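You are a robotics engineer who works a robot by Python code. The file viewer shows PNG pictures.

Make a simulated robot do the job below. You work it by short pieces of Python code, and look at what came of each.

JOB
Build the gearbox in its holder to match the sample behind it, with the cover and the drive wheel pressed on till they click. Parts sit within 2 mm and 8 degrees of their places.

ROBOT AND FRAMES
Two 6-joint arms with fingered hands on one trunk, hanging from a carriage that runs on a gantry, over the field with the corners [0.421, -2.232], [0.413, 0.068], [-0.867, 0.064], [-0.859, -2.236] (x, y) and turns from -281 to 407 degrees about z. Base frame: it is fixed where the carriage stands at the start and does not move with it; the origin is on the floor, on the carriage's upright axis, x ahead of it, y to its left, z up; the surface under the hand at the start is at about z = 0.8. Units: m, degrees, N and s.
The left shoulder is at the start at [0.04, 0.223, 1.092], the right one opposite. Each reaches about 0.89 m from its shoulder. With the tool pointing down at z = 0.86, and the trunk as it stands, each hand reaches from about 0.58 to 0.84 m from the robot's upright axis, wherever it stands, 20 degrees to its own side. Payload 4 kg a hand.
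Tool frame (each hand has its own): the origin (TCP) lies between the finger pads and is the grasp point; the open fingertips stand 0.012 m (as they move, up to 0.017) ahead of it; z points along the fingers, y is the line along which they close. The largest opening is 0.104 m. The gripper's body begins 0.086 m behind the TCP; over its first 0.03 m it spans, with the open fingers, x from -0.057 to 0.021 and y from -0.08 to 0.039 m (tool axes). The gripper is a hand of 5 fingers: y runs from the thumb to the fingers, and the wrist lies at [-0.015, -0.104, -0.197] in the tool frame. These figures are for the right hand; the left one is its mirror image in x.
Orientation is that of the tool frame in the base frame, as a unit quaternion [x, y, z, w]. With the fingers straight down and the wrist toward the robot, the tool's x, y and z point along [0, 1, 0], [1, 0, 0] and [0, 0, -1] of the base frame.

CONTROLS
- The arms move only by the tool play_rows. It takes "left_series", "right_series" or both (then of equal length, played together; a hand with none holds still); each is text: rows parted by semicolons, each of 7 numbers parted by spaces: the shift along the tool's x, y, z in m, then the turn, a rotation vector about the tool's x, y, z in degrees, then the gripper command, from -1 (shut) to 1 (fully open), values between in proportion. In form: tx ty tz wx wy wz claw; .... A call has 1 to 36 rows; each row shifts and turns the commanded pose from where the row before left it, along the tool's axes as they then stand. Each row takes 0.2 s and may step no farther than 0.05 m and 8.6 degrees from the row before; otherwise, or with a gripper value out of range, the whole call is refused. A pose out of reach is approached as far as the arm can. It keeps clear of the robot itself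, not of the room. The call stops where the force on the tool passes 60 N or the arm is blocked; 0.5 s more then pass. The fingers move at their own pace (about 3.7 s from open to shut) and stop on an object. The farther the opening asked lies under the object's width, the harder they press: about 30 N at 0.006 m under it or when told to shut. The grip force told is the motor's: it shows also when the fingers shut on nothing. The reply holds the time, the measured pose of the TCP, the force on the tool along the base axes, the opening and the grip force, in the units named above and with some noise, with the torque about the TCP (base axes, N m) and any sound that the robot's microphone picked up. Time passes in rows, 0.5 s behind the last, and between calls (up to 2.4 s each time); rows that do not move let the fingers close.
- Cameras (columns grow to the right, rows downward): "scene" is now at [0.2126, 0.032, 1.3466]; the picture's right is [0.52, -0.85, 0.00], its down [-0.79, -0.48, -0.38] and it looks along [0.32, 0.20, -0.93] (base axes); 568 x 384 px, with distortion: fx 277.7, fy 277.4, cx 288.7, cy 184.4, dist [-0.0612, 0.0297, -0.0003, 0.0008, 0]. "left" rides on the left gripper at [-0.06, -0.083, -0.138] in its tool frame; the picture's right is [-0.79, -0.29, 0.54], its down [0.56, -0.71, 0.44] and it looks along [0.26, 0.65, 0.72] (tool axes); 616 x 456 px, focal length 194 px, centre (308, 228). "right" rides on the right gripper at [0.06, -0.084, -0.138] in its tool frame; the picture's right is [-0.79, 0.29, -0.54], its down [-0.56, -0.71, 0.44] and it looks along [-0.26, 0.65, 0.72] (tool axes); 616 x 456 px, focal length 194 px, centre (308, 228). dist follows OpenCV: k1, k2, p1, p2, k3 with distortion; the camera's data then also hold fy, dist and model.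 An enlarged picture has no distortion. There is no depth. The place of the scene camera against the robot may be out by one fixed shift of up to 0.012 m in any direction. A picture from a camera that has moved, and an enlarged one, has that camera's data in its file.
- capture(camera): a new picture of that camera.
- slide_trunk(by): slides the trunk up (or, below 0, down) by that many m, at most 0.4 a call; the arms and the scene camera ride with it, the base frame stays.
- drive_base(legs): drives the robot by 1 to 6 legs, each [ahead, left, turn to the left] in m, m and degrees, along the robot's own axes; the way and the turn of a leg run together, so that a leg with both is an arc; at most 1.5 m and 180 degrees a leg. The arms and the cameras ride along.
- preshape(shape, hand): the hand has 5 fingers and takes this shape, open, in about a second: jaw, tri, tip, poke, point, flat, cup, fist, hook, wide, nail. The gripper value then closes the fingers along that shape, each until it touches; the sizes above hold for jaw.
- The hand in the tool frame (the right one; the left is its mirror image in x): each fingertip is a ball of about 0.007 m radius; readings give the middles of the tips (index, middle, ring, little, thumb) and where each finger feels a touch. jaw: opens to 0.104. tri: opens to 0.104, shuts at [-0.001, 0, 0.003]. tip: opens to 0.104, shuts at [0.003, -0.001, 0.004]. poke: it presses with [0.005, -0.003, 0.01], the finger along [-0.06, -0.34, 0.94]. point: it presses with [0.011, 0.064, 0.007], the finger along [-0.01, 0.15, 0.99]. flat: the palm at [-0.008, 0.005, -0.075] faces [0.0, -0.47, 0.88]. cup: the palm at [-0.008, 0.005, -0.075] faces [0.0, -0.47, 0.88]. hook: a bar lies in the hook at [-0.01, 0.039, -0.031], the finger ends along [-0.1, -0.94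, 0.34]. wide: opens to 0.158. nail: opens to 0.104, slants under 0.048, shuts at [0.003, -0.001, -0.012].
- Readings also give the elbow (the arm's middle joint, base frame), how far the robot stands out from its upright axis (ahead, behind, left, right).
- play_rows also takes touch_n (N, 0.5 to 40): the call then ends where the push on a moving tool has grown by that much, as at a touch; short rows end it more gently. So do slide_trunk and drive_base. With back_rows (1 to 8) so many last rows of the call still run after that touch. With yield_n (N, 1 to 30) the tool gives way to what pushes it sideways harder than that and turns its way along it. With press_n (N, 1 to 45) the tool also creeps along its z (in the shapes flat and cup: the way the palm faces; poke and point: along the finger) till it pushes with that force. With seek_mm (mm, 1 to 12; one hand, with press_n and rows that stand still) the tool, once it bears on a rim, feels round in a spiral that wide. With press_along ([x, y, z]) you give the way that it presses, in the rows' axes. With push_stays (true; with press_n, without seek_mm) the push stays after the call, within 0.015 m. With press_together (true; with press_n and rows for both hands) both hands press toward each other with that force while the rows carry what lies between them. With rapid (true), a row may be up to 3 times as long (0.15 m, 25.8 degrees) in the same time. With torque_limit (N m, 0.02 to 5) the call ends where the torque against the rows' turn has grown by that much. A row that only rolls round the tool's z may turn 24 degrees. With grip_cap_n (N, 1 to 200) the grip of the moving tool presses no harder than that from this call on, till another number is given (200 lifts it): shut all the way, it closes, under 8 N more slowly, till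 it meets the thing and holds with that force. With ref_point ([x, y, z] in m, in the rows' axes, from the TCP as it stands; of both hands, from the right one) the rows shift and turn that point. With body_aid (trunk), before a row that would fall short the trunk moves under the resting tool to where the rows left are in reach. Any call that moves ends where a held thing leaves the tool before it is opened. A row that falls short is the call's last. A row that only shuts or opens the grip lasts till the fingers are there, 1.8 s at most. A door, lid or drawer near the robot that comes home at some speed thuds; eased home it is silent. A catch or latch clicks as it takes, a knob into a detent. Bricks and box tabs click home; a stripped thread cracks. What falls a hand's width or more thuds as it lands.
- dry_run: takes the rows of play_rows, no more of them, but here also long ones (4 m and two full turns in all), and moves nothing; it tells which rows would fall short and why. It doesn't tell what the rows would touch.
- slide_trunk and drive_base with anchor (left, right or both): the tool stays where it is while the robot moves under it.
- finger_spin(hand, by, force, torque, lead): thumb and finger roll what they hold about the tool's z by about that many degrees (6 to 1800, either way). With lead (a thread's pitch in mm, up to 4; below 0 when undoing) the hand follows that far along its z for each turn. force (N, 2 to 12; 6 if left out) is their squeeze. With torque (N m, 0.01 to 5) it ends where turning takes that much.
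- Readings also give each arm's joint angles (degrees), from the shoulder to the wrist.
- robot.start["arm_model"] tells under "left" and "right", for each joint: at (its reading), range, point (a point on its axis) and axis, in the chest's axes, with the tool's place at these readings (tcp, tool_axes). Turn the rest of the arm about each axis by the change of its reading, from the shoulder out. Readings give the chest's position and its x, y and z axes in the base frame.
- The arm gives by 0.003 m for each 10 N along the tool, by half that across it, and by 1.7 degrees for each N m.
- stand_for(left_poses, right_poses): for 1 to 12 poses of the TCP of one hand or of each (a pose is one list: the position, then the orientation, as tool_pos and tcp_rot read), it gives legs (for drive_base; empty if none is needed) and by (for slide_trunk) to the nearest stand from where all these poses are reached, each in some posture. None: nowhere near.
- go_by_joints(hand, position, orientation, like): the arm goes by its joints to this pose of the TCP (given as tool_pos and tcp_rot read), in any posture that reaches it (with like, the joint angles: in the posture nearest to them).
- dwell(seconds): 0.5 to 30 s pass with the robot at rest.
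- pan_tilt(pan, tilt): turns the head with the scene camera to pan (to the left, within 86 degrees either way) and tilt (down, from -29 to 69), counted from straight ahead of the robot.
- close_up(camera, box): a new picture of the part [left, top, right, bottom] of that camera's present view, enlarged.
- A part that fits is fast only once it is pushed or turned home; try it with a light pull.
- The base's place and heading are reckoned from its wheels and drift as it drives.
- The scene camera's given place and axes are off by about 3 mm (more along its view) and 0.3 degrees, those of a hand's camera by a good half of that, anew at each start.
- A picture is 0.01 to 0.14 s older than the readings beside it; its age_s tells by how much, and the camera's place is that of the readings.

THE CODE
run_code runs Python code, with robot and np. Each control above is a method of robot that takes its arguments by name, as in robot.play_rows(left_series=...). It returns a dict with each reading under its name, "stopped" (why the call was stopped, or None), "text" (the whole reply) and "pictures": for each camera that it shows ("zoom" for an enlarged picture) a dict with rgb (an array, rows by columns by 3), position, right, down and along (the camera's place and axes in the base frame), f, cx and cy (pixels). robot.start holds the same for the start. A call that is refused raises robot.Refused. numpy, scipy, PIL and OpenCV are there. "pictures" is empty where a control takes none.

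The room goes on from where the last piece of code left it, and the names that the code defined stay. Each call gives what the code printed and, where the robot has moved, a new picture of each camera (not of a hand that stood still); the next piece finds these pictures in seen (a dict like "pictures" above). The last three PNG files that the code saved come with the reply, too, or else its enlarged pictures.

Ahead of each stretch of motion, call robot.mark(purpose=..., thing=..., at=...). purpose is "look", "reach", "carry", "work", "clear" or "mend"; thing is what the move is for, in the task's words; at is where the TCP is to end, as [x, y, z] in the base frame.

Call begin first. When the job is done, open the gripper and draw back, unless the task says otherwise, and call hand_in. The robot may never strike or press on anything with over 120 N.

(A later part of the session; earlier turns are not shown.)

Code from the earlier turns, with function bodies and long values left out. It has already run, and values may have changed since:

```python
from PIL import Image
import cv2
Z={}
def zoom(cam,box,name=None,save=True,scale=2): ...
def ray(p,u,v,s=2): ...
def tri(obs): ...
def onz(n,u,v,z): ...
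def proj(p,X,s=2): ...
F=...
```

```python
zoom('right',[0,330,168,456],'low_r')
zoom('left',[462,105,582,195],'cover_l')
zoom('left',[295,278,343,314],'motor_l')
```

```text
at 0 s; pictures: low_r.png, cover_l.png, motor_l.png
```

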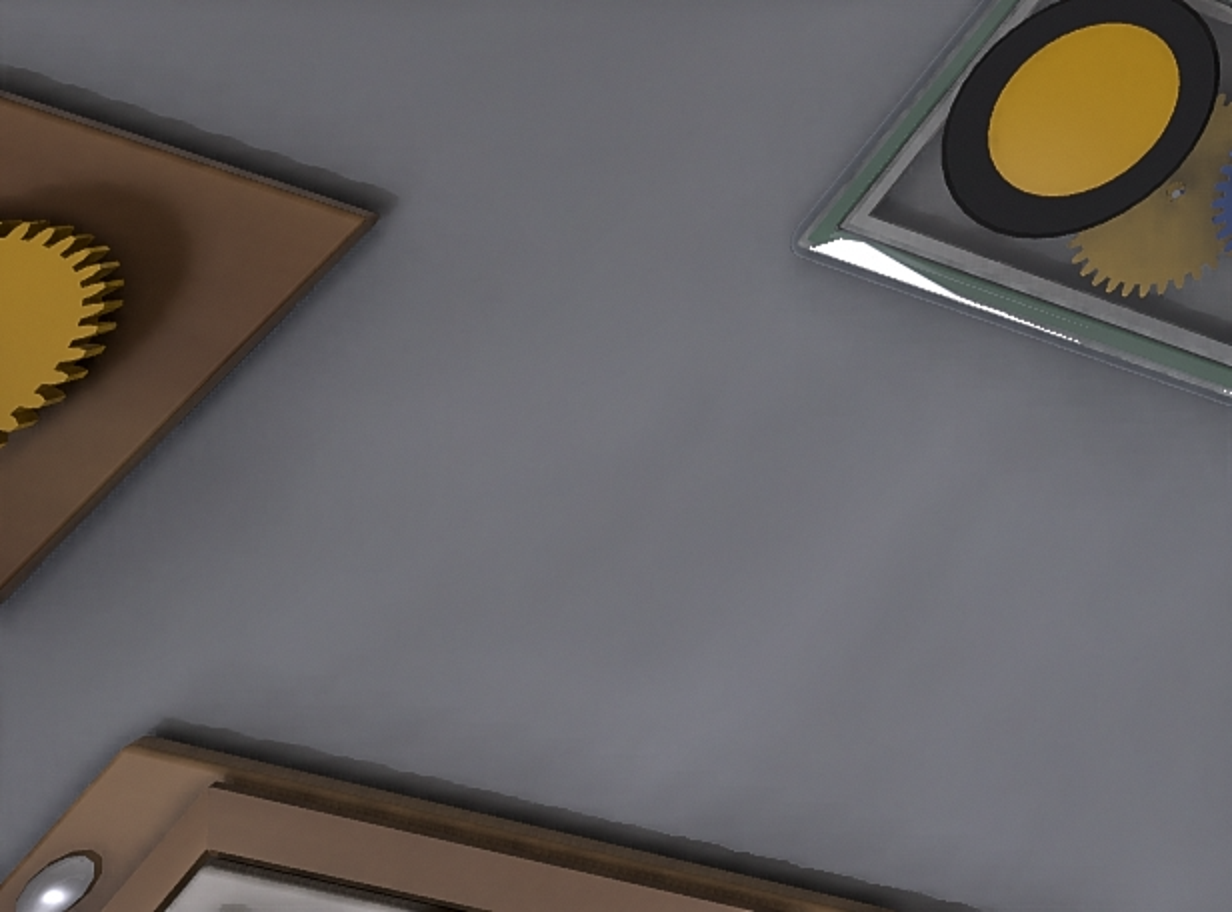

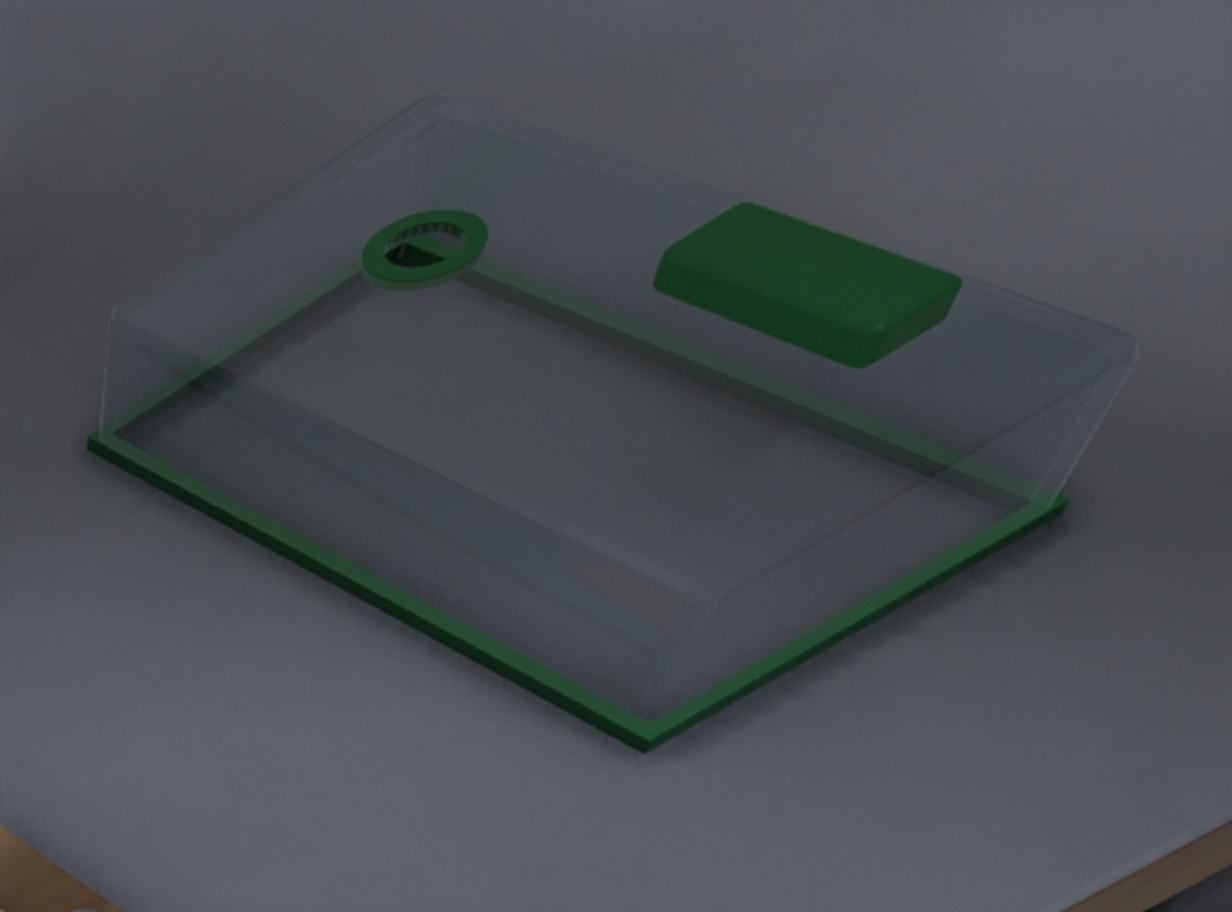

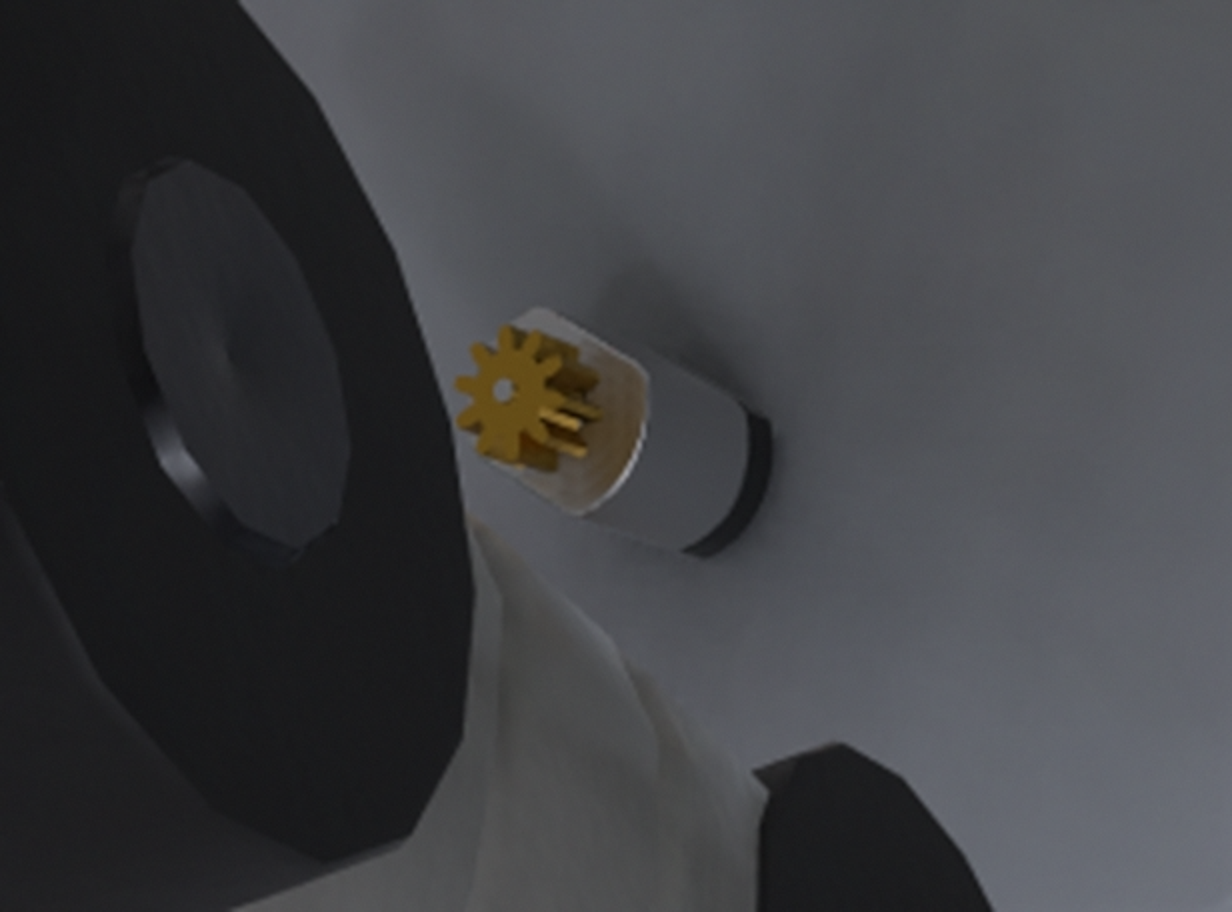

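```python
from scipy.optimize import least_squares
from scipy.spatial.transform import Rotation as Rot
F['rackc2'].append(('low_r',372,217))
F['hs1'].append(('low_r',55,886))
F['pl1'].append(('low_r',210,861))
F['S_pin2'].append(('low_r',1178,192))
F['S_wi2'].append(('low_r',868,216))
F['mot']=[('motor_s',438,302),('motor_l',503,389)]
F['cring']=[('cover_s',645,246),('cover_l',425,245)]
F['cc1']=[('cover_s',282,537),('cover_l',647,739)]
F['cc2']=[('cover_s',551,693),('cover_l',1071,500)]
F['cc3']=[('cover_s',501,101),('cover_l',88,437)]
F['fr1']=[('holder_s',315,-3),('holder_l',62,516),('low_r',214,785)]
del F['fr1']
def camof(n): return Z[n].get('cam') or {'s':'scene','l':'left','r':'right'}[n[-1]]
def corr(p,c):
    Rm=np.stack([p['right'],p['down'],p['along']],1)
    U,_,Vt=np.linalg.svd(Rm);Rm=U@Vt
    R2=Rm@Rot.from_rotvec(c[3:6]).as_matrix()
    q=dict(p);q['position']=p['position']+Rm@c[:3];q['right'],q['down'],q['along']=R2.T
    return q
def bundle(F,extra=None,verbose=True):
    keys=list(F);X0=np.array([tri(F[k])[0] for k in keys])
    cams=['scene','left','right']
    sig={'scene':[.007]*3+[np.radians(.3)]*3,'left':[.0015]*3+[np.radians(.17)]*3,'right':[.0015]*3+[np.radians(.17)]*3}
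    names=sorted({o[0] for k in keys for o in F[k]})
    def res(x):
        C={c:x[6*i:6*i+6] for i,c in enumerate(cams)};X=x[18:].reshape(-1,3)
        P={n:corr(Z[n],C[camof(n)]) for n in names}
        r=[C[c]/sig[c] for c in cams]
        for k,Xk in zip(keys,X):
            for n,u,v in F[k]: r.append((proj(P[n],Xk)-[u,v])/1.5)
        if extra: r.append(extra(dict(zip(keys,X))))
        return np.concatenate(r)
    s=least_squares(res,np.r_[np.zeros(18),X0.ravel()],x_scale=1e-3,loss='soft_l1')
    C={c:s.x[6*i:6*i+6] for i,c in enumerate(cams)};X=dict(zip(keys,s.x[18:].reshape(-1,3)))
    if verbose:
        for c in cams: print(c,C[c][:3]*1000,np.degrees(C[c][3:]))
        for k in keys: print(k,X[k],[np.round(proj(corr(Z[n],C[camof(n)]),X[k])-[u,v],1).tolist() for n,u,v in F[k]])
    return C,X
def level(X):
    r=[]
    for g in (['hs1','hs2','hs3','hs4'],['wi1','wi2','wi3','wi4'],['rackc1','rackc2','rackc3'],['rs1','rs2'],['cc1','cc2','cc3'],['pin1','pin2','pin3']):
        z=np.array([X[k][2] for k in g]);r+=list((z-z.mean())/0.0002)
    return np.array(r)
C,X=bundle(F,level)
```

```text
scene [-7.698  -2.6224  0.8798] [0.1298 0.412  0.0592]
left [ 0.0372 -0.2152 -0.4569] [-0.1057  0.0309 -0.0122]
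right [-0.1625  0.0577  0.4027] [0.0587 0.036  0.0251]
blue [0.4698 0.3925 0.8249] [[-0.0, -0.3], [0.3, 0.1]]
yellow [0.4699 0.2648 0.8235] [[0.0, 0.3], [-0.3, -0.1]]
redtop [0.4695 0.3284 0.8582] [[0.1, 1.1], [-1.4, -0.5]]
rs1 [0.4491 0.2966 0.8094] [[0.1, 0.2], [-0.3, -0.0]]
rs2 [0.4906 0.3606 0.8094] [[-0.1, -0.1], [0.1, -0.1]]
rackc1 [0.4406 0.2339 0.8076] [[0.1, -0.7], [0.6, 0.4]]
rackc2 [0.4999 0.2343 0.8076] [[1.7, 0.7], [-0.0, -0.4], [-1.4, -0.8]]
rackc3 [0.4398 0.4219 0.8076] [[0.5, 0.8], [-1.4, 0.1]]
wheel [0.3845 0.3141 0.8115] [[0.0, 0.5], [-0.4, -0.2]]
pin1 [0.3932 0.1489 0.8475] [[-0.1, 0.6], [-0.5, -0.4]]
pin2 [0.3854 0.1243 0.8475] [[0.0, 1.1], [-1.0, -0.4]]
pin3 [0.3952 0.1026 0.8475] [[-0.0, -0.4], [0.3, 0.2]]
hs1 [0.4192 0.197  0.8076] [[-1.0, -0.9], [0.1, 0.7], [1.0, 0.6]]
hs2 [0.3614 0.1967 0.8075] [[-0.7, -0.6], [0.8, -0.5]]
hs3 [0.4198 0.0414 0.8075] [[-0.0, -0.5], [0.4, 0.2]]
hs4 [0.362  0.0414 0.8076] [[0.2, 0.6], [-0.5, -0.0]]
wi1 [0.417  0.1733 0.8172] [[-0.8, -0.2], [0.5, -0.8]]
wi2 [0.3642 0.1732 0.8172] [[0.6, -0.4], [0.1, 1.0]]
wi3 [0.3646 0.0646 0.8172] [[0.4, 1.0], [-0.9, 0.1]]
wi4 [0.417  0.0648 0.8172] [[-0.4, 0.9], [-0.6, -1.1]]
so1 [0.4044 0.0925 0.8207] [[-0.0, 0.1], [-0.1, -0.1]]
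so2 [0.377  0.0929 0.823 ] [[-0.1, 1.4], [-1.0, -0.6]]
so3 [0.3772 0.0712 0.8222] [[-0.0, 0.0], [-0.0, -0.0]]
so4 [0.4037 0.0714 0.8225] [[0.0, -0.4], [0.4, 0.2]]
pl1 [0.4254 0.1816 0.8092] [[-1.3, -0.0], [1.6, -0.9], [-0.2, -0.6]]
pl2 [0.3558 0.1814 0.8099] [[0.1, -0.9], [0.7, 0.5]]
pl3 [0.3563 0.0565 0.8089] [[-0.1, 0.6], [-0.4, -0.3]]
pl4 [0.4252 0.0568 0.8109] [[-0.0, 0.5], [-0.4, -0.3]]
S_wheel [0.5528 0.1395 0.8653] [[-1.3, 1.1], [-0.9, -0.8], [0.6, 0.1]]
S_pin2 [0.5457 0.1145 0.8405] [[3.3, -0.9], [0.3, 1.0], [-1.7, -0.1], [0.8, 0.3]]
S_pin3 [0.5552 0.093  0.8406] [[0.6, -0.2], [0.2, 0.2], [-0.4, -0.1]]
S_mot [0.5503 0.0725 0.8379] [[0.6, -0.4], [0.1, 0.4], [-0.2, 0.1]]
S_wi2 [0.5236 0.1638 0.8114] [[-1.0, 0.4], [-0.1, -0.5], [-0.1, 0.1], [0.6, -0.2]]
S_wi3 [0.5245 0.0553 0.8115] [[-0.1, -3.0], [0.7, 1.0], [0.6, 0.4]]
mot [0.3402 0.4185 0.8339] [[-0.1, -0.8], [0.7, 0.3]]
cring [ 0.4287 -0.0768  0.841 ] [[0.0, -0.5], [0.3, 0.2]]
cc1 [ 0.3382 -0.0399  0.8049] [[1.2, -3.8], [0.7, 2.1]]
cc2 [ 0.3377 -0.1062  0.8048] [[-1.1, -0.2], [0.2, -0.8]]
cc3 [ 0.4599 -0.0407  0.8049] [[0.3, -0.1], [0.0, 0.4]]
at 0 s; pictures: none, as the robot has not moved
```

```python
def cz(n): return corr(Z[n],C[camof(n)])
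def onz(n,u,v,z):
    o,d=ray(cz(n),u,v);return o+d*(z-o[2])/d[2]
def tric(obs):
    A=np.zeros((3,3));b=np.zeros(3);R=[]
    for n,u,v in obs:
        o,d=ray(cz(n),u,v);M=np.eye(3)-np.outer(d,d);A+=M;b+=M@o;R.append((o,d))
    x=np.linalg.solve(A,b)
    return x,[round(float(1000*np.linalg.norm(np.cross(x-o,d))),2) for o,d in R]
def ortho(n,c,half=0.03,N=600,grid=0.005,gain=1.5):
    # top view: up = +x, left = +y
    t=(np.arange(N)+.5-N/2)*2*half/N
    Y,Xx=np.meshgrid(c[1]-t,c[0]-t)
    P=np.stack([Xx,Y,np.full_like(Y,c[2])],-1)
    uv=(proj(cz(n),P,1)-.5).astype(np.float32)
    im=cv2.remap(Z[n]['rgb'],uv[...,0],uv[...,1],cv2.INTER_CUBIC)
    im=np.clip(im.astype(float)*gain,0,255).astype(np.uint8)
    if grid:
        ov=im.copy()
        for k in range(-int(half/grid),int(half/grid)+1):
            p=int(round(N/2+k*grid*N/2/half));col=(0,255,255) if k==0 else (255,255,255)
            cv2.line(ov,(p,0),(p,N),col,1);cv2.line(ov,(0,p),(N,p),col,1)
        im=cv2.addWeighted(ov,.35,im,.65,0)
    return im
def sv(name,ims,cols=3):
    while len(ims)%cols: ims.append(np.zeros_like(ims[0]))
    Image.fromarray(np.vstack([np.hstack(ims[i:i+cols]) for i in range(0,len(ims),cols)])).save(name+'.png')
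sv('o1',[ortho('gears_s',X['blue'],N=480),ortho('gears_s',X['yellow'],N=480),ortho('gears_s',[*X['redtop'][:2],0.8145],N=480),ortho('gears_l',[*X['redtop'][:2],0.8145],N=480),ortho('z3',X['wheel'],N=480),ortho('motor_s',[*X['mot'][:2],0.826],N=480)])
print('redbase',tric([('gears_s',545,341),('gears_l',553,422)]))
print('mot corner',tric([('motor_s',555,414),('motor_l',648,377)]),tric([('motor_s',401,429),('motor_l',581,514)]),tric([('motor_s',565,288),('motor_l',541,308)]))
```

```text
Traceback (most recent call last):
  File "code8", line 29, in <module>
    sv('o1',[ortho('gears_s',X['blue'],N=480),ortho('gears_s',X['yellow'],N=480),ortho('gears_s',[*X['redtop'][:2],0.8145],N=480),ortho('gears_l',[*X['redtop'][:2],0.8145],N=480),ortho('z3',X['wheel'],N=480),ortho('motor_s',[*X['mot'][:2],0.826],N=480)])
                                                                                                                                                                                   ~~~~~^^^^^^^^^^^^^^^^^^^^^^^
  File "code8", line 16, in ortho
    uv=(proj(cz(n),P,1)-.5).astype(np.float32)
             ~~^^^
  File "code8", line 2, in cz
    def cz(n): return corr(Z[n],C[camof(n)])
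                                  ~~~~~^^^
  File "code7", line 16, in camof
    def camof(n): return Z[n].get('cam') or {'s':'scene','l':'left','r':'right'}[n[-1]]
                                            ~~~~~~~~~~~~~~~~~~~~~~~~~~~~~~~~~~~~^^^^^^^
KeyError: '3'
at 0 s; pictures: none, as the robot has not moved
```

```python
for k in ('z1','z2','z3'): Z[k]['cam']='scene'
sv('o1',[ortho('gears_s',X['blue'],N=480),ortho('gears_s',X['yellow'],N=480),ortho('gears_s',[*X['redtop'][:2],0.8145],N=480),ortho('gears_l',[*X['redtop'][:2],0.8145],N=480),ortho('z3',X['wheel'],N=480),ortho('motor_s',[*X['mot'][:2],0.826],N=480)])
print('redbase',tric([('gears_s',545,341),('gears_l',553,422)]))
print('mot corner',tric([('motor_s',555,414),('motor_l',648,377)]),tric([('motor_s',401,429),('motor_l',581,514)]),tric([('motor_s',565,288),('motor_l',541,308)]))
```

```text
redbase (array([0.4702, 0.3289, 0.8139]), [0.04, 0.04])
mot corner (array([0.3392, 0.4096, 0.8228]), [0.15, 0.15]) (array([0.3305, 0.4199, 0.824 ]), [0.01, 0.01]) (array([0.35  , 0.4172, 0.8233]), [0.04, 0.04])
at 0 s; pictures: o1.png
```

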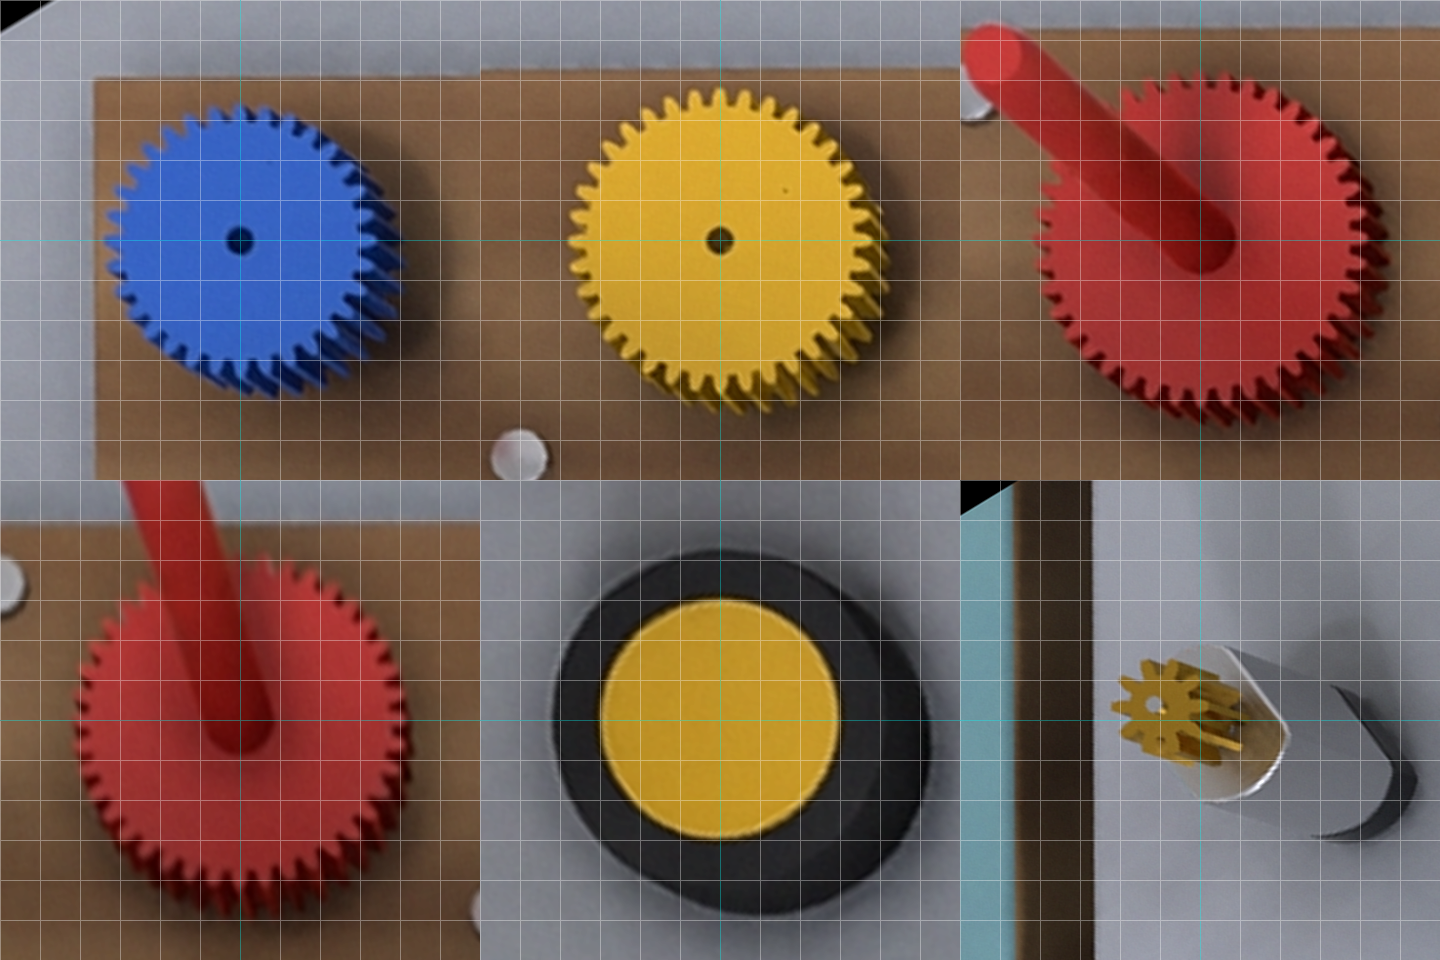

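```python
print('S yellow top',tric([('sample_s',556,372),('sample_l',557,486),('sample_r',640,492)]))
print('S blue top',tric([('sample_s',703,352),('sample_l',626,334),('sample_r',809,478)]))
print('boss1',tric([('holder_s',392,254),('holder_l',345,508)]))
print('boss2',tric([('holder_s',494,364),('holder_l',493,461)]))
print('boss3',tric([('holder_s',639,366),('holder_l',561,336)]))
AM=robot.start['arm_model']
def fk(h,q,pts=False):
    m=AM[h];R=np.eye(3);t=np.zeros(3);P=[]
    for i in range(7):
        a=np.array(m['axis'][i]);p=np.array(m['point'][i])
        P.append(R@p+t)
        if not a.any(): continue
        a=a/np.linalg.norm(a);th=np.radians(q[i]-m['at'][i])
        K=np.array([[0,-a[2],a[1]],[a[2],0,-a[0]],[-a[1],a[0],0]])
        Ri=np.eye(3)+np.sin(th)*K+(1-np.cos(th))*K@K
        t=R@(p-Ri@p)+t;R=R@Ri
    pos=R@np.array(m['tcp'])+t;Rt=R@np.array(m['tool_axes']).T
    return (pos,Rt,np.array(P)) if pts else (pos,Rt)
def Rd(psi):
    c,s=np.cos(np.radians(psi)),np.sin(np.radians(psi))
    return np.array([[-s,c,0],[c,s,0],[0,0,-1.]]).T
IDX=[0,1,3,4,5,6]
def fkj(h,q):
    m=AM[h];R=np.eye(3);t=np.zeros(3);P=[];A=[]
    for i in IDX:
        a=np.array(m['axis'][i]);p=np.array(m['point'][i]);a=a/np.linalg.norm(a)
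        P.append(R@p+t);A.append(R@a);th=np.radians(q[i]-m['at'][i])
        K=np.array([[0,-a[2],a[1]],[a[2],0,-a[0]],[-a[1],a[0],0]])
        Ri=np.eye(3)+np.sin(th)*K+(1-np.cos(th))*K@K
        t=R@(p-Ri@p)+t;R=R@Ri
    pos=R@np.array(m['tcp'])+t;Rt=R@np.array(m['tool_axes']).T
    A=np.array(A);P=np.array(P)
    return pos,Rt,np.vstack([np.cross(A,pos-P).T,0.3*A.T])
def ik(h,p,R,q0,it=60):
    q=np.array(q0,float);rg=np.array(AM[h]['range'])
    for _ in range(it):
        pos,Rt,J=fkj(h,q)
        e=np.r_[p-pos,0.3*Rot.from_matrix(R@Rt.T).as_rotvec()]
        if np.linalg.norm(e)<2e-4: break
        d=J.T@np.linalg.solve(J@J.T+1e-4*np.eye(6),e);d*=min(1,0.4/np.abs(d).max())
        q[IDX]+=np.degrees(d);q=np.clip(q,rg[:,0],rg[:,1])
    mg=np.min(np.minimum(q-rg[:,0],rg[:,1]-q)[IDX])
    return q,np.linalg.norm(e),mg
def ikall(h,p,R,n=25):
    rg=np.array(AM[h]['range']);out=[];rs=np.random.RandomState(0)
    for _ in range(n):
        q,e,mg=ik(h,p,R,rs.uniform(rg[:,0],rg[:,1]),40)
        if e<1e-3 and not any(np.abs(q-o[0]).max()<3 for o in out): out.append((q,mg))
    return out
import time;t0=time.time()
for ch in ([0,0,1.092],[0,0,1.3],[-0.15,0.05,1.092],[-0.15,0.05,1.25],[-0.15,0.05,1.4]):
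    print('chest',ch)
    for psi in (0,-45,-90):
        print(' ',psi,[(np.round(q).astype(int).tolist(),round(m)) for q,m in ikall('left',np.array([0.39,0.12,0.84])-ch,Rd(psi))])
print(time.time()-t0)
```

```text
S yellow top (array([0.5458, 0.1148, 0.8268]), [0.6, 0.59, 0.22])
S blue top (array([0.5553, 0.0932, 0.8375]), [0.16, 0.12, 0.1])
boss1 (array([0.3935, 0.149 , 0.8177]), [0.13, 0.13])
boss2 (array([0.3856, 0.1243, 0.8172]), [0.06, 0.06])
boss3 (array([0.3954, 0.1025, 0.8253]), [0.28, 0.28])
chest [0, 0, 1.092]
  0 []
  -45 [([18, 12, 0, 131, -139, 113, 163], 2)]
  -90 []
chest [0, 0, 1.3]
  0 []
  -45 [([-6, 9, 0, 112, -147, 77, 139], 17), ([-7, -20, 0, 121, 8, -89, -50], 3)]
  -90 [([6, 9, 0, 96, -134, 99, 98], 16), ([5, -10, 0, 111, 29, -113, -77], 2)]
chest [-0.15, 0.05, 1.092]
  0 [([26, -19, 0, 116, 161, 103, 172], 0)]
  -45 [([33, -2, 0, 101, -156, 105, 148], 8)]
  -90 [([44, 0, 0, 78, -139, 115, 111], 0)]
chest [-0.15, 0.05, 1.25]
  0 []
  -45 [([19, -21, 0, 96, 4, -88, -42], 2)]
  -90 [([33, 0, 0, 67, -142, 98, 96], 17), ([32, -13, 0, 81, 27, -107, -74], 8)]
chest [-0.15, 0.05, 1.4]
  0 []
  -45 [([17, -2, 0, 64, -152, 57, 125], 12), ([17, -16, 0, 73, 11, -63, -47], 7)]
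  -90 [([35, 0, 0, 35, -141, 74, 78], 23), ([33, -10, 0, 51, 29, -82, -88], 13)]
2.423217296600342
at 0 s; pictures: none, as the robot has not moved
```

```python
robot.mark(purpose='reach',thing='red gear',at=[0.47,0.3287,0.85])
r=robot.preshape(shape='tri',hand='left');print(r['text'])
zoom('scene',[0,20,240,200],'lh_s')
```

```text
time_s: 0.9
left_tool_pos: [0.2452, 0.2902, 1.0926]
left_tcp_rot: [0.707, 0.707, 0.0, 0.0]
left_force: [-0.6, -0.5, 0.4]
left_torque: [-0.02, 0.02, 0.02]
left_gripper_width: 0.1037
left_gripper_force: 0.1
left_shape: tri
left_fingertips: [[-0.0111, 0.0578, 0.0029], [0.0101, 0.0594, 0.004], [0.0263, -0.0065, -0.0503], [0.041, -0.0107, -0.0558], [0.0003, -0.0587, 0.0022]]
left_joint angles: [49.4, 108.7, 0.0, 138.1, -68.2, 84.8, -135.0]
left_elbow: [-0.0246, 0.5505, 1.1871]
right_tool_pos: [0.6376, 0.0634, 1.1311]
right_tcp_rot: [0.707, 0.707, -0.001, 0.001]
right_force: [0.4, -0.4, 0.4]
right_torque: [-0.01, -0.01, 0.0]
right_gripper_width: 0.1035
right_gripper_force: 0.0
right_shape: jaw
right_fingertips: [[0.0108, 0.0574, 0.0027], [-0.0101, 0.0592, 0.0036], [-0.0309, 0.059, 0.0], [-0.0554, 0.0544, -0.0168], [-0.0004, -0.0588, 0.0018]]
right_joint angles: [86.2, -23.5, 0.0, 58.5, 163.9, 109.4, -167.3]
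right_elbow: [0.356, -0.0868, 1.1025]
trunk travel left (down, up): [-0.265, 0.535]
robot x, y, heading: [-0.0007, -0.0009, 0.4]
stands out: [0.714, 0.102, 0.628, 0.296]
chest position: [0.0001, 0.0005, 1.0921]
chest axes: [[1.0, 0.0, 0.0], [0.0, 1.0, 0.0], [0.0, 0.0, 1.0]]
head pan, tilt: [31.3, 67.9]
at 1 s; pictures: scene, lh_s.png
```

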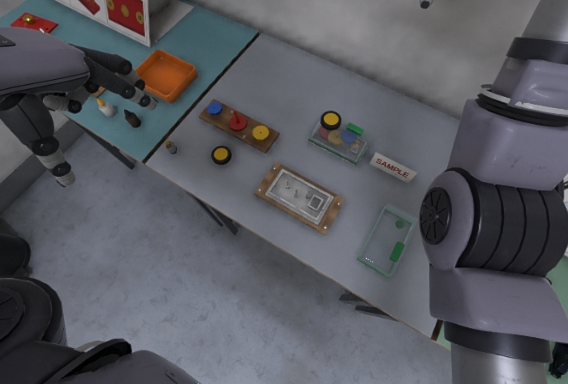

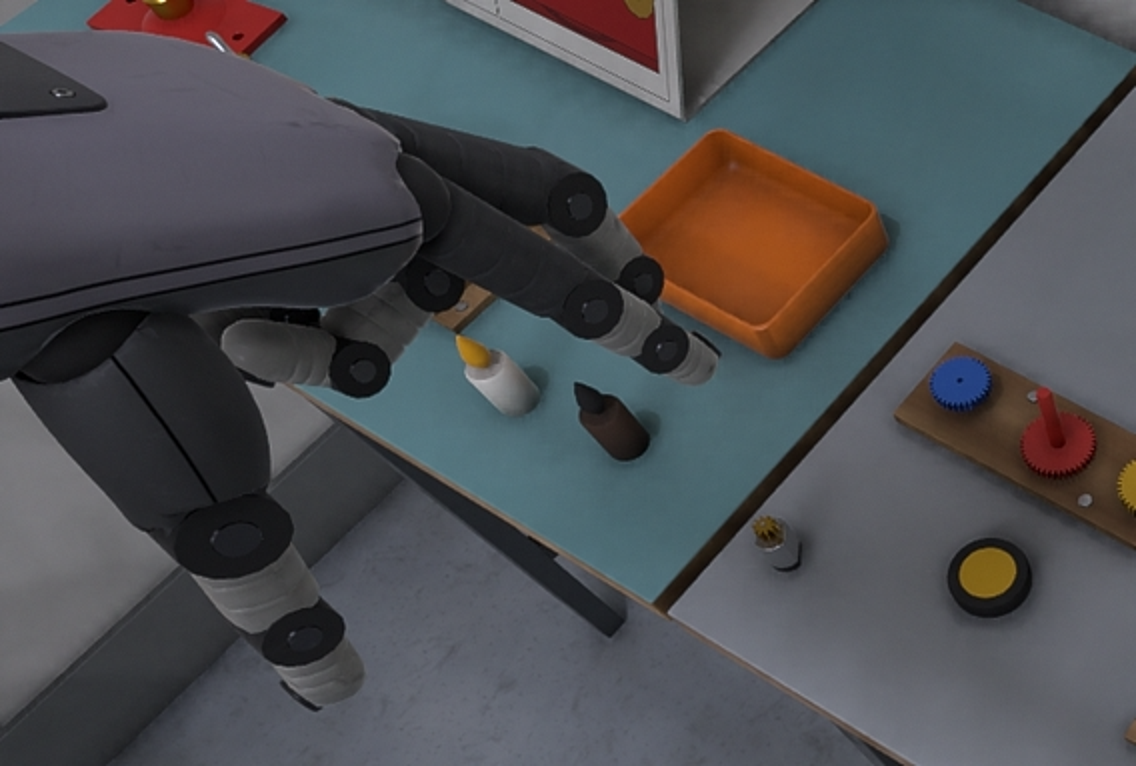

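```python
def pose(r,h='left'): return np.array(r[h+'_tool_pos']),Rot.from_quat(r[h+'_tcp_rot']).as_matrix()
p,R=pose(r)
for nm,uv,x in (('ringtip',(245,345),0.0263),('ringDIP',(361,369),0.020),('ringPIP',(432,283),0.021),('idxtip',(694,364),-0.0111),('idxDIP',(665,350),-0.019),('idxPIP',(594,311),-0.02),('thumbtip',(335,672),0.0),('thIP',(304,636),-0.008),('thMP',(235,538),-0.011)):
    o,d=ray(cz('lh_s'),*uv);o=R.T@(o-p);d=R.T@d
    print(nm,o+d*(x-o[0])/d[0])
TASK=[((0.47,0.3287,0.83),0),((0.393,0.149,0.84),0),((0.47,0.265,0.83),-15),((0.385,0.124,0.84),-15),((0.34,0.4185,0.825),35),((0.3905,0.082,0.835),0),((0.3905,0.082,0.92),0),((0.47,0.3925,0.83),5),((0.399,-0.0735,0.83),-90),((0.399,-0.0735,0.93),-90),((0.395,0.02,0.93),-45),((0.3907,0.119,0.93),0),((0.3845,0.314,0.815),0)]
res=[]
for bx in (0,-0.05,-0.1,-0.15,-0.2):
  for by in (-0.1,-0.15,-0.2,-0.25):
    for cz_ in (1.1,1.15,1.2,1.25,1.3,1.35):
        ms=[];q=[20,0,0,90,0,-70,0]
        for P,psi in TASK:
            q2,e,m=ik('left',np.array(P)-[bx,by,cz_],Rd(psi),[20,0,0,90,0,-70,psi])
            ms.append(m if e<1e-3 else -1000*e)
        res.append((round(min(ms),1),bx,by,cz_,int(np.argmin(ms))))
res.sort(reverse=True)
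for x in res[:30]: print(x)
```

```text
ringtip [ 0.0263 -0.007  -0.0504]
ringDIP [ 0.02    0.0045 -0.034 ]
ringPIP [ 0.021   0.0304 -0.0372]
idxtip [-0.0111  0.0595  0.0029]
idxDIP [-0.019   0.0522 -0.0156]
idxPIP [-0.02    0.0435 -0.0393]
thumbtip [ 0.     -0.0556  0.002 ]
thIP [-0.008  -0.0513 -0.0193]
thMP [-0.011  -0.041  -0.0505]
(np.float64(10.5), -0.15, -0.15, 1.35, 9)
(np.float64(7.1), -0.2, -0.1, 1.3, 9)
(np.float64(6.5), -0.2, -0.1, 1.25, 9)
(np.float64(5.2), -0.15, -0.1, 1.35, 9)
(np.float64(5.0), -0.1, -0.15, 1.35, 9)
(np.float64(4.7), -0.2, -0.15, 1.25, 9)
(np.float64(4.0), -0.15, -0.1, 1.3, 9)
(np.float64(3.7), -0.15, -0.15, 1.3, 9)
(np.float64(3.6), -0.1, -0.2, 1.35, 9)
(np.float64(2.4), -0.2, -0.1, 1.2, 9)
(np.float64(2.0), -0.15, -0.2, 1.3, 9)
(np.float64(1.8), -0.1, -0.1, 1.35, 9)
(np.float64(0.8), -0.05, -0.25, 1.35, 9)
(np.float64(0.5), -0.05, -0.15, 1.35, 9)
(np.float64(0.3), -0.15, -0.1, 1.25, 9)
(np.float64(0.1), -0.1, -0.1, 1.3, 9)
(np.float64(-2.6), -0.05, -0.2, 1.35, 9)
(np.float64(-4.1), -0.2, -0.15, 1.2, 9)
(np.float64(-4.7), 0, -0.25, 1.35, 9)
(np.float64(-13.4), -0.1, -0.15, 1.3, 9)
(np.float64(-14.1), -0.2, -0.15, 1.3, 7)
(np.float64(-14.4), -0.2, -0.1, 1.35, 7)
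(np.float64(-14.4), -0.2, -0.1, 1.15, 9)
(np.float64(-16.1), -0.15, -0.15, 1.25, 9)
(np.float64(-16.9), -0.1, -0.25, 1.3, 9)
(np.float64(-17.2), -0.2, -0.2, 1.2, 9)
(np.float64(-20.6), -0.1, -0.2, 1.3, 9)
(np.float64(-21.0), 0, -0.15, 1.35, 9)
(np.float64(-23.9), 0, -0.2, 1.35, 9)
(np.float64(-25.7), -0.1, -0.25, 1.35, 7)
at 1 s; pictures: none, as the robot has not moved
```

```python
TASK=[((0.47,0.3287,0.83),0),((0.393,0.149,0.84),0),((0.47,0.265,0.83),-15),((0.385,0.124,0.84),-15),((0.34,0.4185,0.825),35),((0.3905,0.082,0.835),0),((0.3905,0.082,0.92),0),((0.47,0.3925,0.83),5),((0.399,-0.0735,0.83),-90),((0.399,-0.0735,0.88),-90),((0.395,0.02,0.92),-45),((0.3907,0.119,0.93),0),((0.3845,0.314,0.815),0)]
res=[]
for bx in (0,-0.04,-0.08,-0.12,-0.16):
  for by in (-0.12,-0.15,-0.18,-0.21,-0.24):
    for cz_ in (1.3,1.34,1.38,1.42):
        ms=[];Q=[]
        for P,psi in TASK:
            q2,e,m=ik('left',np.array(P)-[bx,by,cz_],Rd(psi),[20,0,0,90,0,-70,psi])
            ms.append(m if e<1e-3 else -1000*e);Q.append(q2)
        res.append((round(float(min(ms)),1),bx,by,cz_,int(np.argmin(ms)),np.round(Q[int(np.argmin(ms))]).tolist(),round(min(q[3] for q in Q))))
res.sort(reverse=True)
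for x in res[:30]: print(x)
```

```text
(17.0, -0.04, -0.21, 1.42, 9, [11.0, -5.0, 0.0, 89.0, 33.0, -98.0, -84.0], 35)
(15.3, 0, -0.24, 1.42, 9, [5.0, -0.0, 0.0, 98.0, 37.0, -100.0, -83.0], 40)
(15.2, 0, -0.21, 1.42, 9, [5.0, -5.0, 0.0, 97.0, 32.0, -100.0, -83.0], 53)
(14.9, -0.08, -0.18, 1.42, 9, [19.0, -8.0, 0.0, 78.0, 29.0, -95.0, -84.0], 19)
(14.1, -0.08, -0.18, 1.38, 9, [19.0, -9.0, 0.0, 86.0, 29.0, -101.0, -81.0], 47)
(13.8, -0.04, -0.18, 1.42, 9, [12.0, -9.0, 0.0, 88.0, 28.0, -97.0, -84.0], 48)
(13.4, -0.08, -0.21, 1.38, 9, [19.0, -5.0, 0.0, 86.0, 33.0, -102.0, -81.0], 32)
(12.6, 0, -0.18, 1.42, 9, [5.0, -10.0, 0.0, 96.0, 27.0, -99.0, -84.0], 61)
(12.3, -0.16, -0.15, 1.34, 9, [34.0, -11.0, 0.0, 68.0, 28.0, -97.0, -79.0], 24)
(11.6, -0.12, -0.15, 1.38, 9, [26.0, -11.0, 0.0, 73.0, 27.0, -96.0, -81.0], 37)
(11.6, -0.12, -0.18, 1.34, 9, [26.0, -8.0, 0.0, 81.0, 30.0, -103.0, -78.0], 42)
(11.6, -0.16, -0.15, 1.3, 9, [35.0, -11.0, 0.0, 74.0, 28.0, -103.0, -76.0], 44)
(11.3, -0.04, -0.18, 1.38, 9, [12.0, -10.0, 0.0, 95.0, 28.0, -104.0, -81.0], 61)
(11.1, -0.08, -0.15, 1.42, 9, [19.0, -12.0, 0.0, 77.0, 26.0, -93.0, -84.0], 41)
(10.9, -0.04, -0.24, 1.38, 9, [12.0, -0.0, 0.0, 96.0, 38.0, -104.0, -79.0], 40)
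(10.8, -0.04, -0.21, 1.38, 9, [12.0, -5.0, 0.0, 96.0, 33.0, -104.0, -80.0], 53)
(10.7, -0.12, -0.15, 1.34, 9, [27.0, -12.0, 0.0, 80.0, 26.0, -102.0, -78.0], 52)
(10.4, -0.16, -0.18, 1.3, 9, [35.0, -8.0, 0.0, 75.0, 32.0, -105.0, -76.0], 29)
(10.0, -0.08, -0.15, 1.38, 9, [19.0, -13.0, 0.0, 84.0, 25.0, -100.0, -81.0], 56)
(9.5, 0, -0.24, 1.38, 9, [5.0, -0.0, 0.0, 105.0, 38.0, -105.0, -78.0], 56)
(9.5, -0.04, -0.15, 1.42, 9, [12.0, -13.0, 0.0, 87.0, 24.0, -96.0, -84.0], 57)
(9.2, -0.12, -0.12, 1.42, 9, [27.0, -14.0, 0.0, 63.0, 25.0, -87.0, -84.0], 25)
(9.1, 0, -0.18, 1.38, 9, [5.0, -12.0, 0.0, 103.0, 27.0, -106.0, -81.0], 71)
(9.0, 0, -0.21, 1.38, 9, [5.0, -6.0, 0.0, 104.0, 32.0, -106.0, -79.0], 64)
(8.9, -0.08, -0.15, 1.34, 9, [20.0, -14.0, 0.0, 90.0, 25.0, -106.0, -78.0], 66)
(8.9, -0.16, -0.12, 1.34, 9, [35.0, -14.0, 0.0, 66.0, 25.0, -96.0, -79.0], 40)
(8.1, -0.04, -0.15, 1.38, 9, [12.0, -15.0, 0.0, 93.0, 23.0, -103.0, -81.0], 67)
(8.1, -0.12, -0.12, 1.38, 9, [27.0, -15.0, 0.0, 72.0, 23.0, -94.0, -81.0], 47)
(8.1, -0.16, -0.12, 1.3, 9, [35.0, -15.0, 0.0, 72.0, 25.0, -102.0, -75.0], 52)
(8.0, -0.08, -0.18, 1.34, 9, [19.0, -10.0, 0.0, 92.0, 29.0, -107.0, -77.0], 59)
at 1 s; pictures: none, as the robot has not moved
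```

```python
robot.mark(purpose='reach',thing='motor',at=[0.3402,0.4185,0.827])
r=robot.slide_trunk(by=0.32);print(r['stopped'],r['chest position'],r['left_tool_pos'],r['right_tool_pos'])
r=robot.drive_base(legs=[[-0.05,-0.2,0]]);print(r['text'])
```

```text
None [0.0001, -0.0, 1.4118] [0.2442, 0.2924, 1.4126] [0.6384, 0.064, 1.4511]
time_s: 7.1
left_tool_pos: [0.1941, 0.096, 1.4125]
left_tcp_rot: [0.707, 0.707, 0.0, 0.0]
left_force: [-0.6, -0.6, 0.9]
left_torque: [-0.02, 0.0, -0.01]
left_gripper_width: 0.1037
left_gripper_force: 0.1
left_shape: tri
left_fingertips: [[-0.0111, 0.0578, 0.0029], [0.0101, 0.0594, 0.004], [0.0265, -0.0068, -0.0551], [0.0426, -0.0104, -0.0624], [-0.0001, -0.0601, 0.0024]]
left_joint angles: [49.4, 108.7, 0.0, 138.0, -68.2, 84.9, -135.0]
left_elbow: [-0.075, 0.3525, 1.5029]
right_tool_pos: [0.5878, -0.1311, 1.4501]
right_tcp_rot: [0.707, 0.707, -0.001, 0.001]
right_force: [-0.1, 0.5, -0.1]
right_torque: [-0.01, 0.04, 0.02]
right_gripper_width: 0.1035
right_gripper_force: 0.0
right_shape: jaw
right_fingertips: [[0.0108, 0.0574, 0.0027], [-0.0101, 0.0592, 0.0036], [-0.0309, 0.059, 0.0], [-0.0554, 0.0544, -0.0168], [-0.0004, -0.0588, 0.0018]]
right_joint angles: [86.2, -23.5, 0.0, 58.4, 163.9, 109.4, -167.2]
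right_elbow: [0.3065, -0.2783, 1.4188]
trunk travel left (down, up): [-0.584, 0.216]
robot x, y, heading: [-0.049, -0.1965, -0.0]
stands out: [0.714, 0.102, 0.628, 0.296]
chest position: [-0.0504, -0.1952, 1.4106]
chest axes: [[1.0, -0.0001, 0.0], [0.0001, 1.0, -0.0002], [0.0, 0.0002, 1.0]]
head pan, tilt: [31.3, 67.9]
at 7 s; pictures: scene, right, left
```

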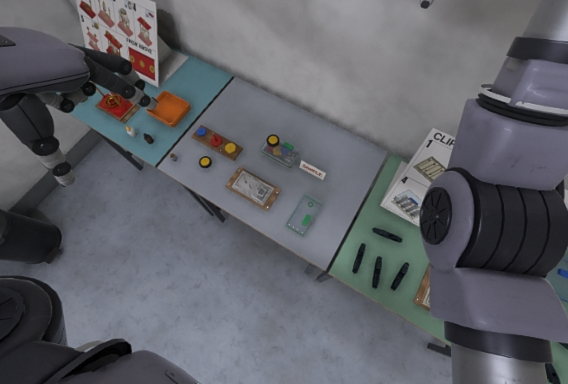

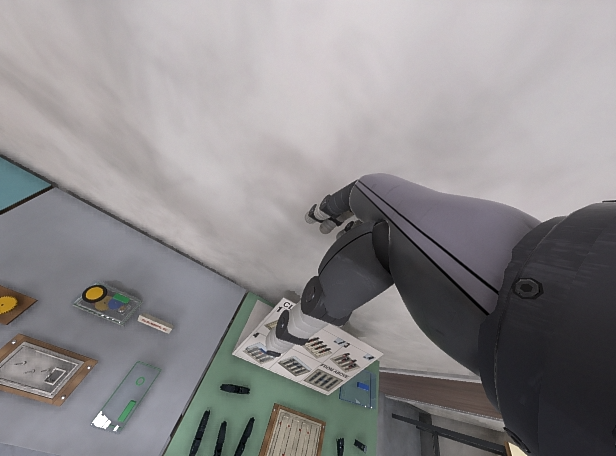

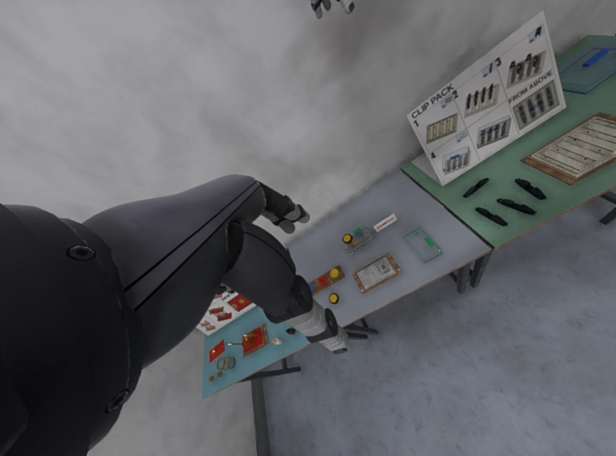

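```python
for n in Z: Z[n]['old']=True
def rawproj(p,Xw):
    d=np.array(Xw)-p['position'];w=d@p['along'];x=d@p['right']/w;y=d@p['down']/w
    if 'dist' in p:
        k1,k2,p1,p2,k3=p['dist'];r2=x*x+y*y;s=1+k1*r2+k2*r2*r2
        x,y=x*s+2*p1*x*y+p2*(r2+2*x*x),y*s+p1*(r2+2*y*y)+2*p2*x*y
    return np.array([p['cx']+p['f']*x,p['cy']+p.get('fy',p['f'])*y]),w
def zat(cam,Xw,half,name,save=True,gain=1.0):
    cp=robot.capture(camera=cam);p=cp['pictures'][cam];H,W=p['rgb'].shape[:2]
    uv,w=rawproj(p,Xw);hh=max(half*p['f']/w,H/14);hw=hh*W/H
    u=np.clip(uv[0],hw,W-hw);v=np.clip(uv[1],hh,H-hh)
    z=zoom(cam,[int(round(u-hw)),int(round(v-hh)),int(round(u+hw)),int(round(v+hh))],name,False);z['cam']=cam
    if save:
        im=Image.fromarray(np.clip(z['rgb']*float(gain),0,255).astype(np.uint8));im.resize((W*2,H*2),Image.BICUBIC).save(name+'.png')
    return z
HC=np.array([0.3907,0.119,0.82])
zat('scene',HC,0.06,'h2_s');zat('right',HC,0.07,'h2_r');zat('left',HC,0.06,'h2_l')
print(robot.capture(camera='left')['text'])
```

```text
taken
at 7 s; pictures: h2_s.png, h2_r.png, h2_l.png
```

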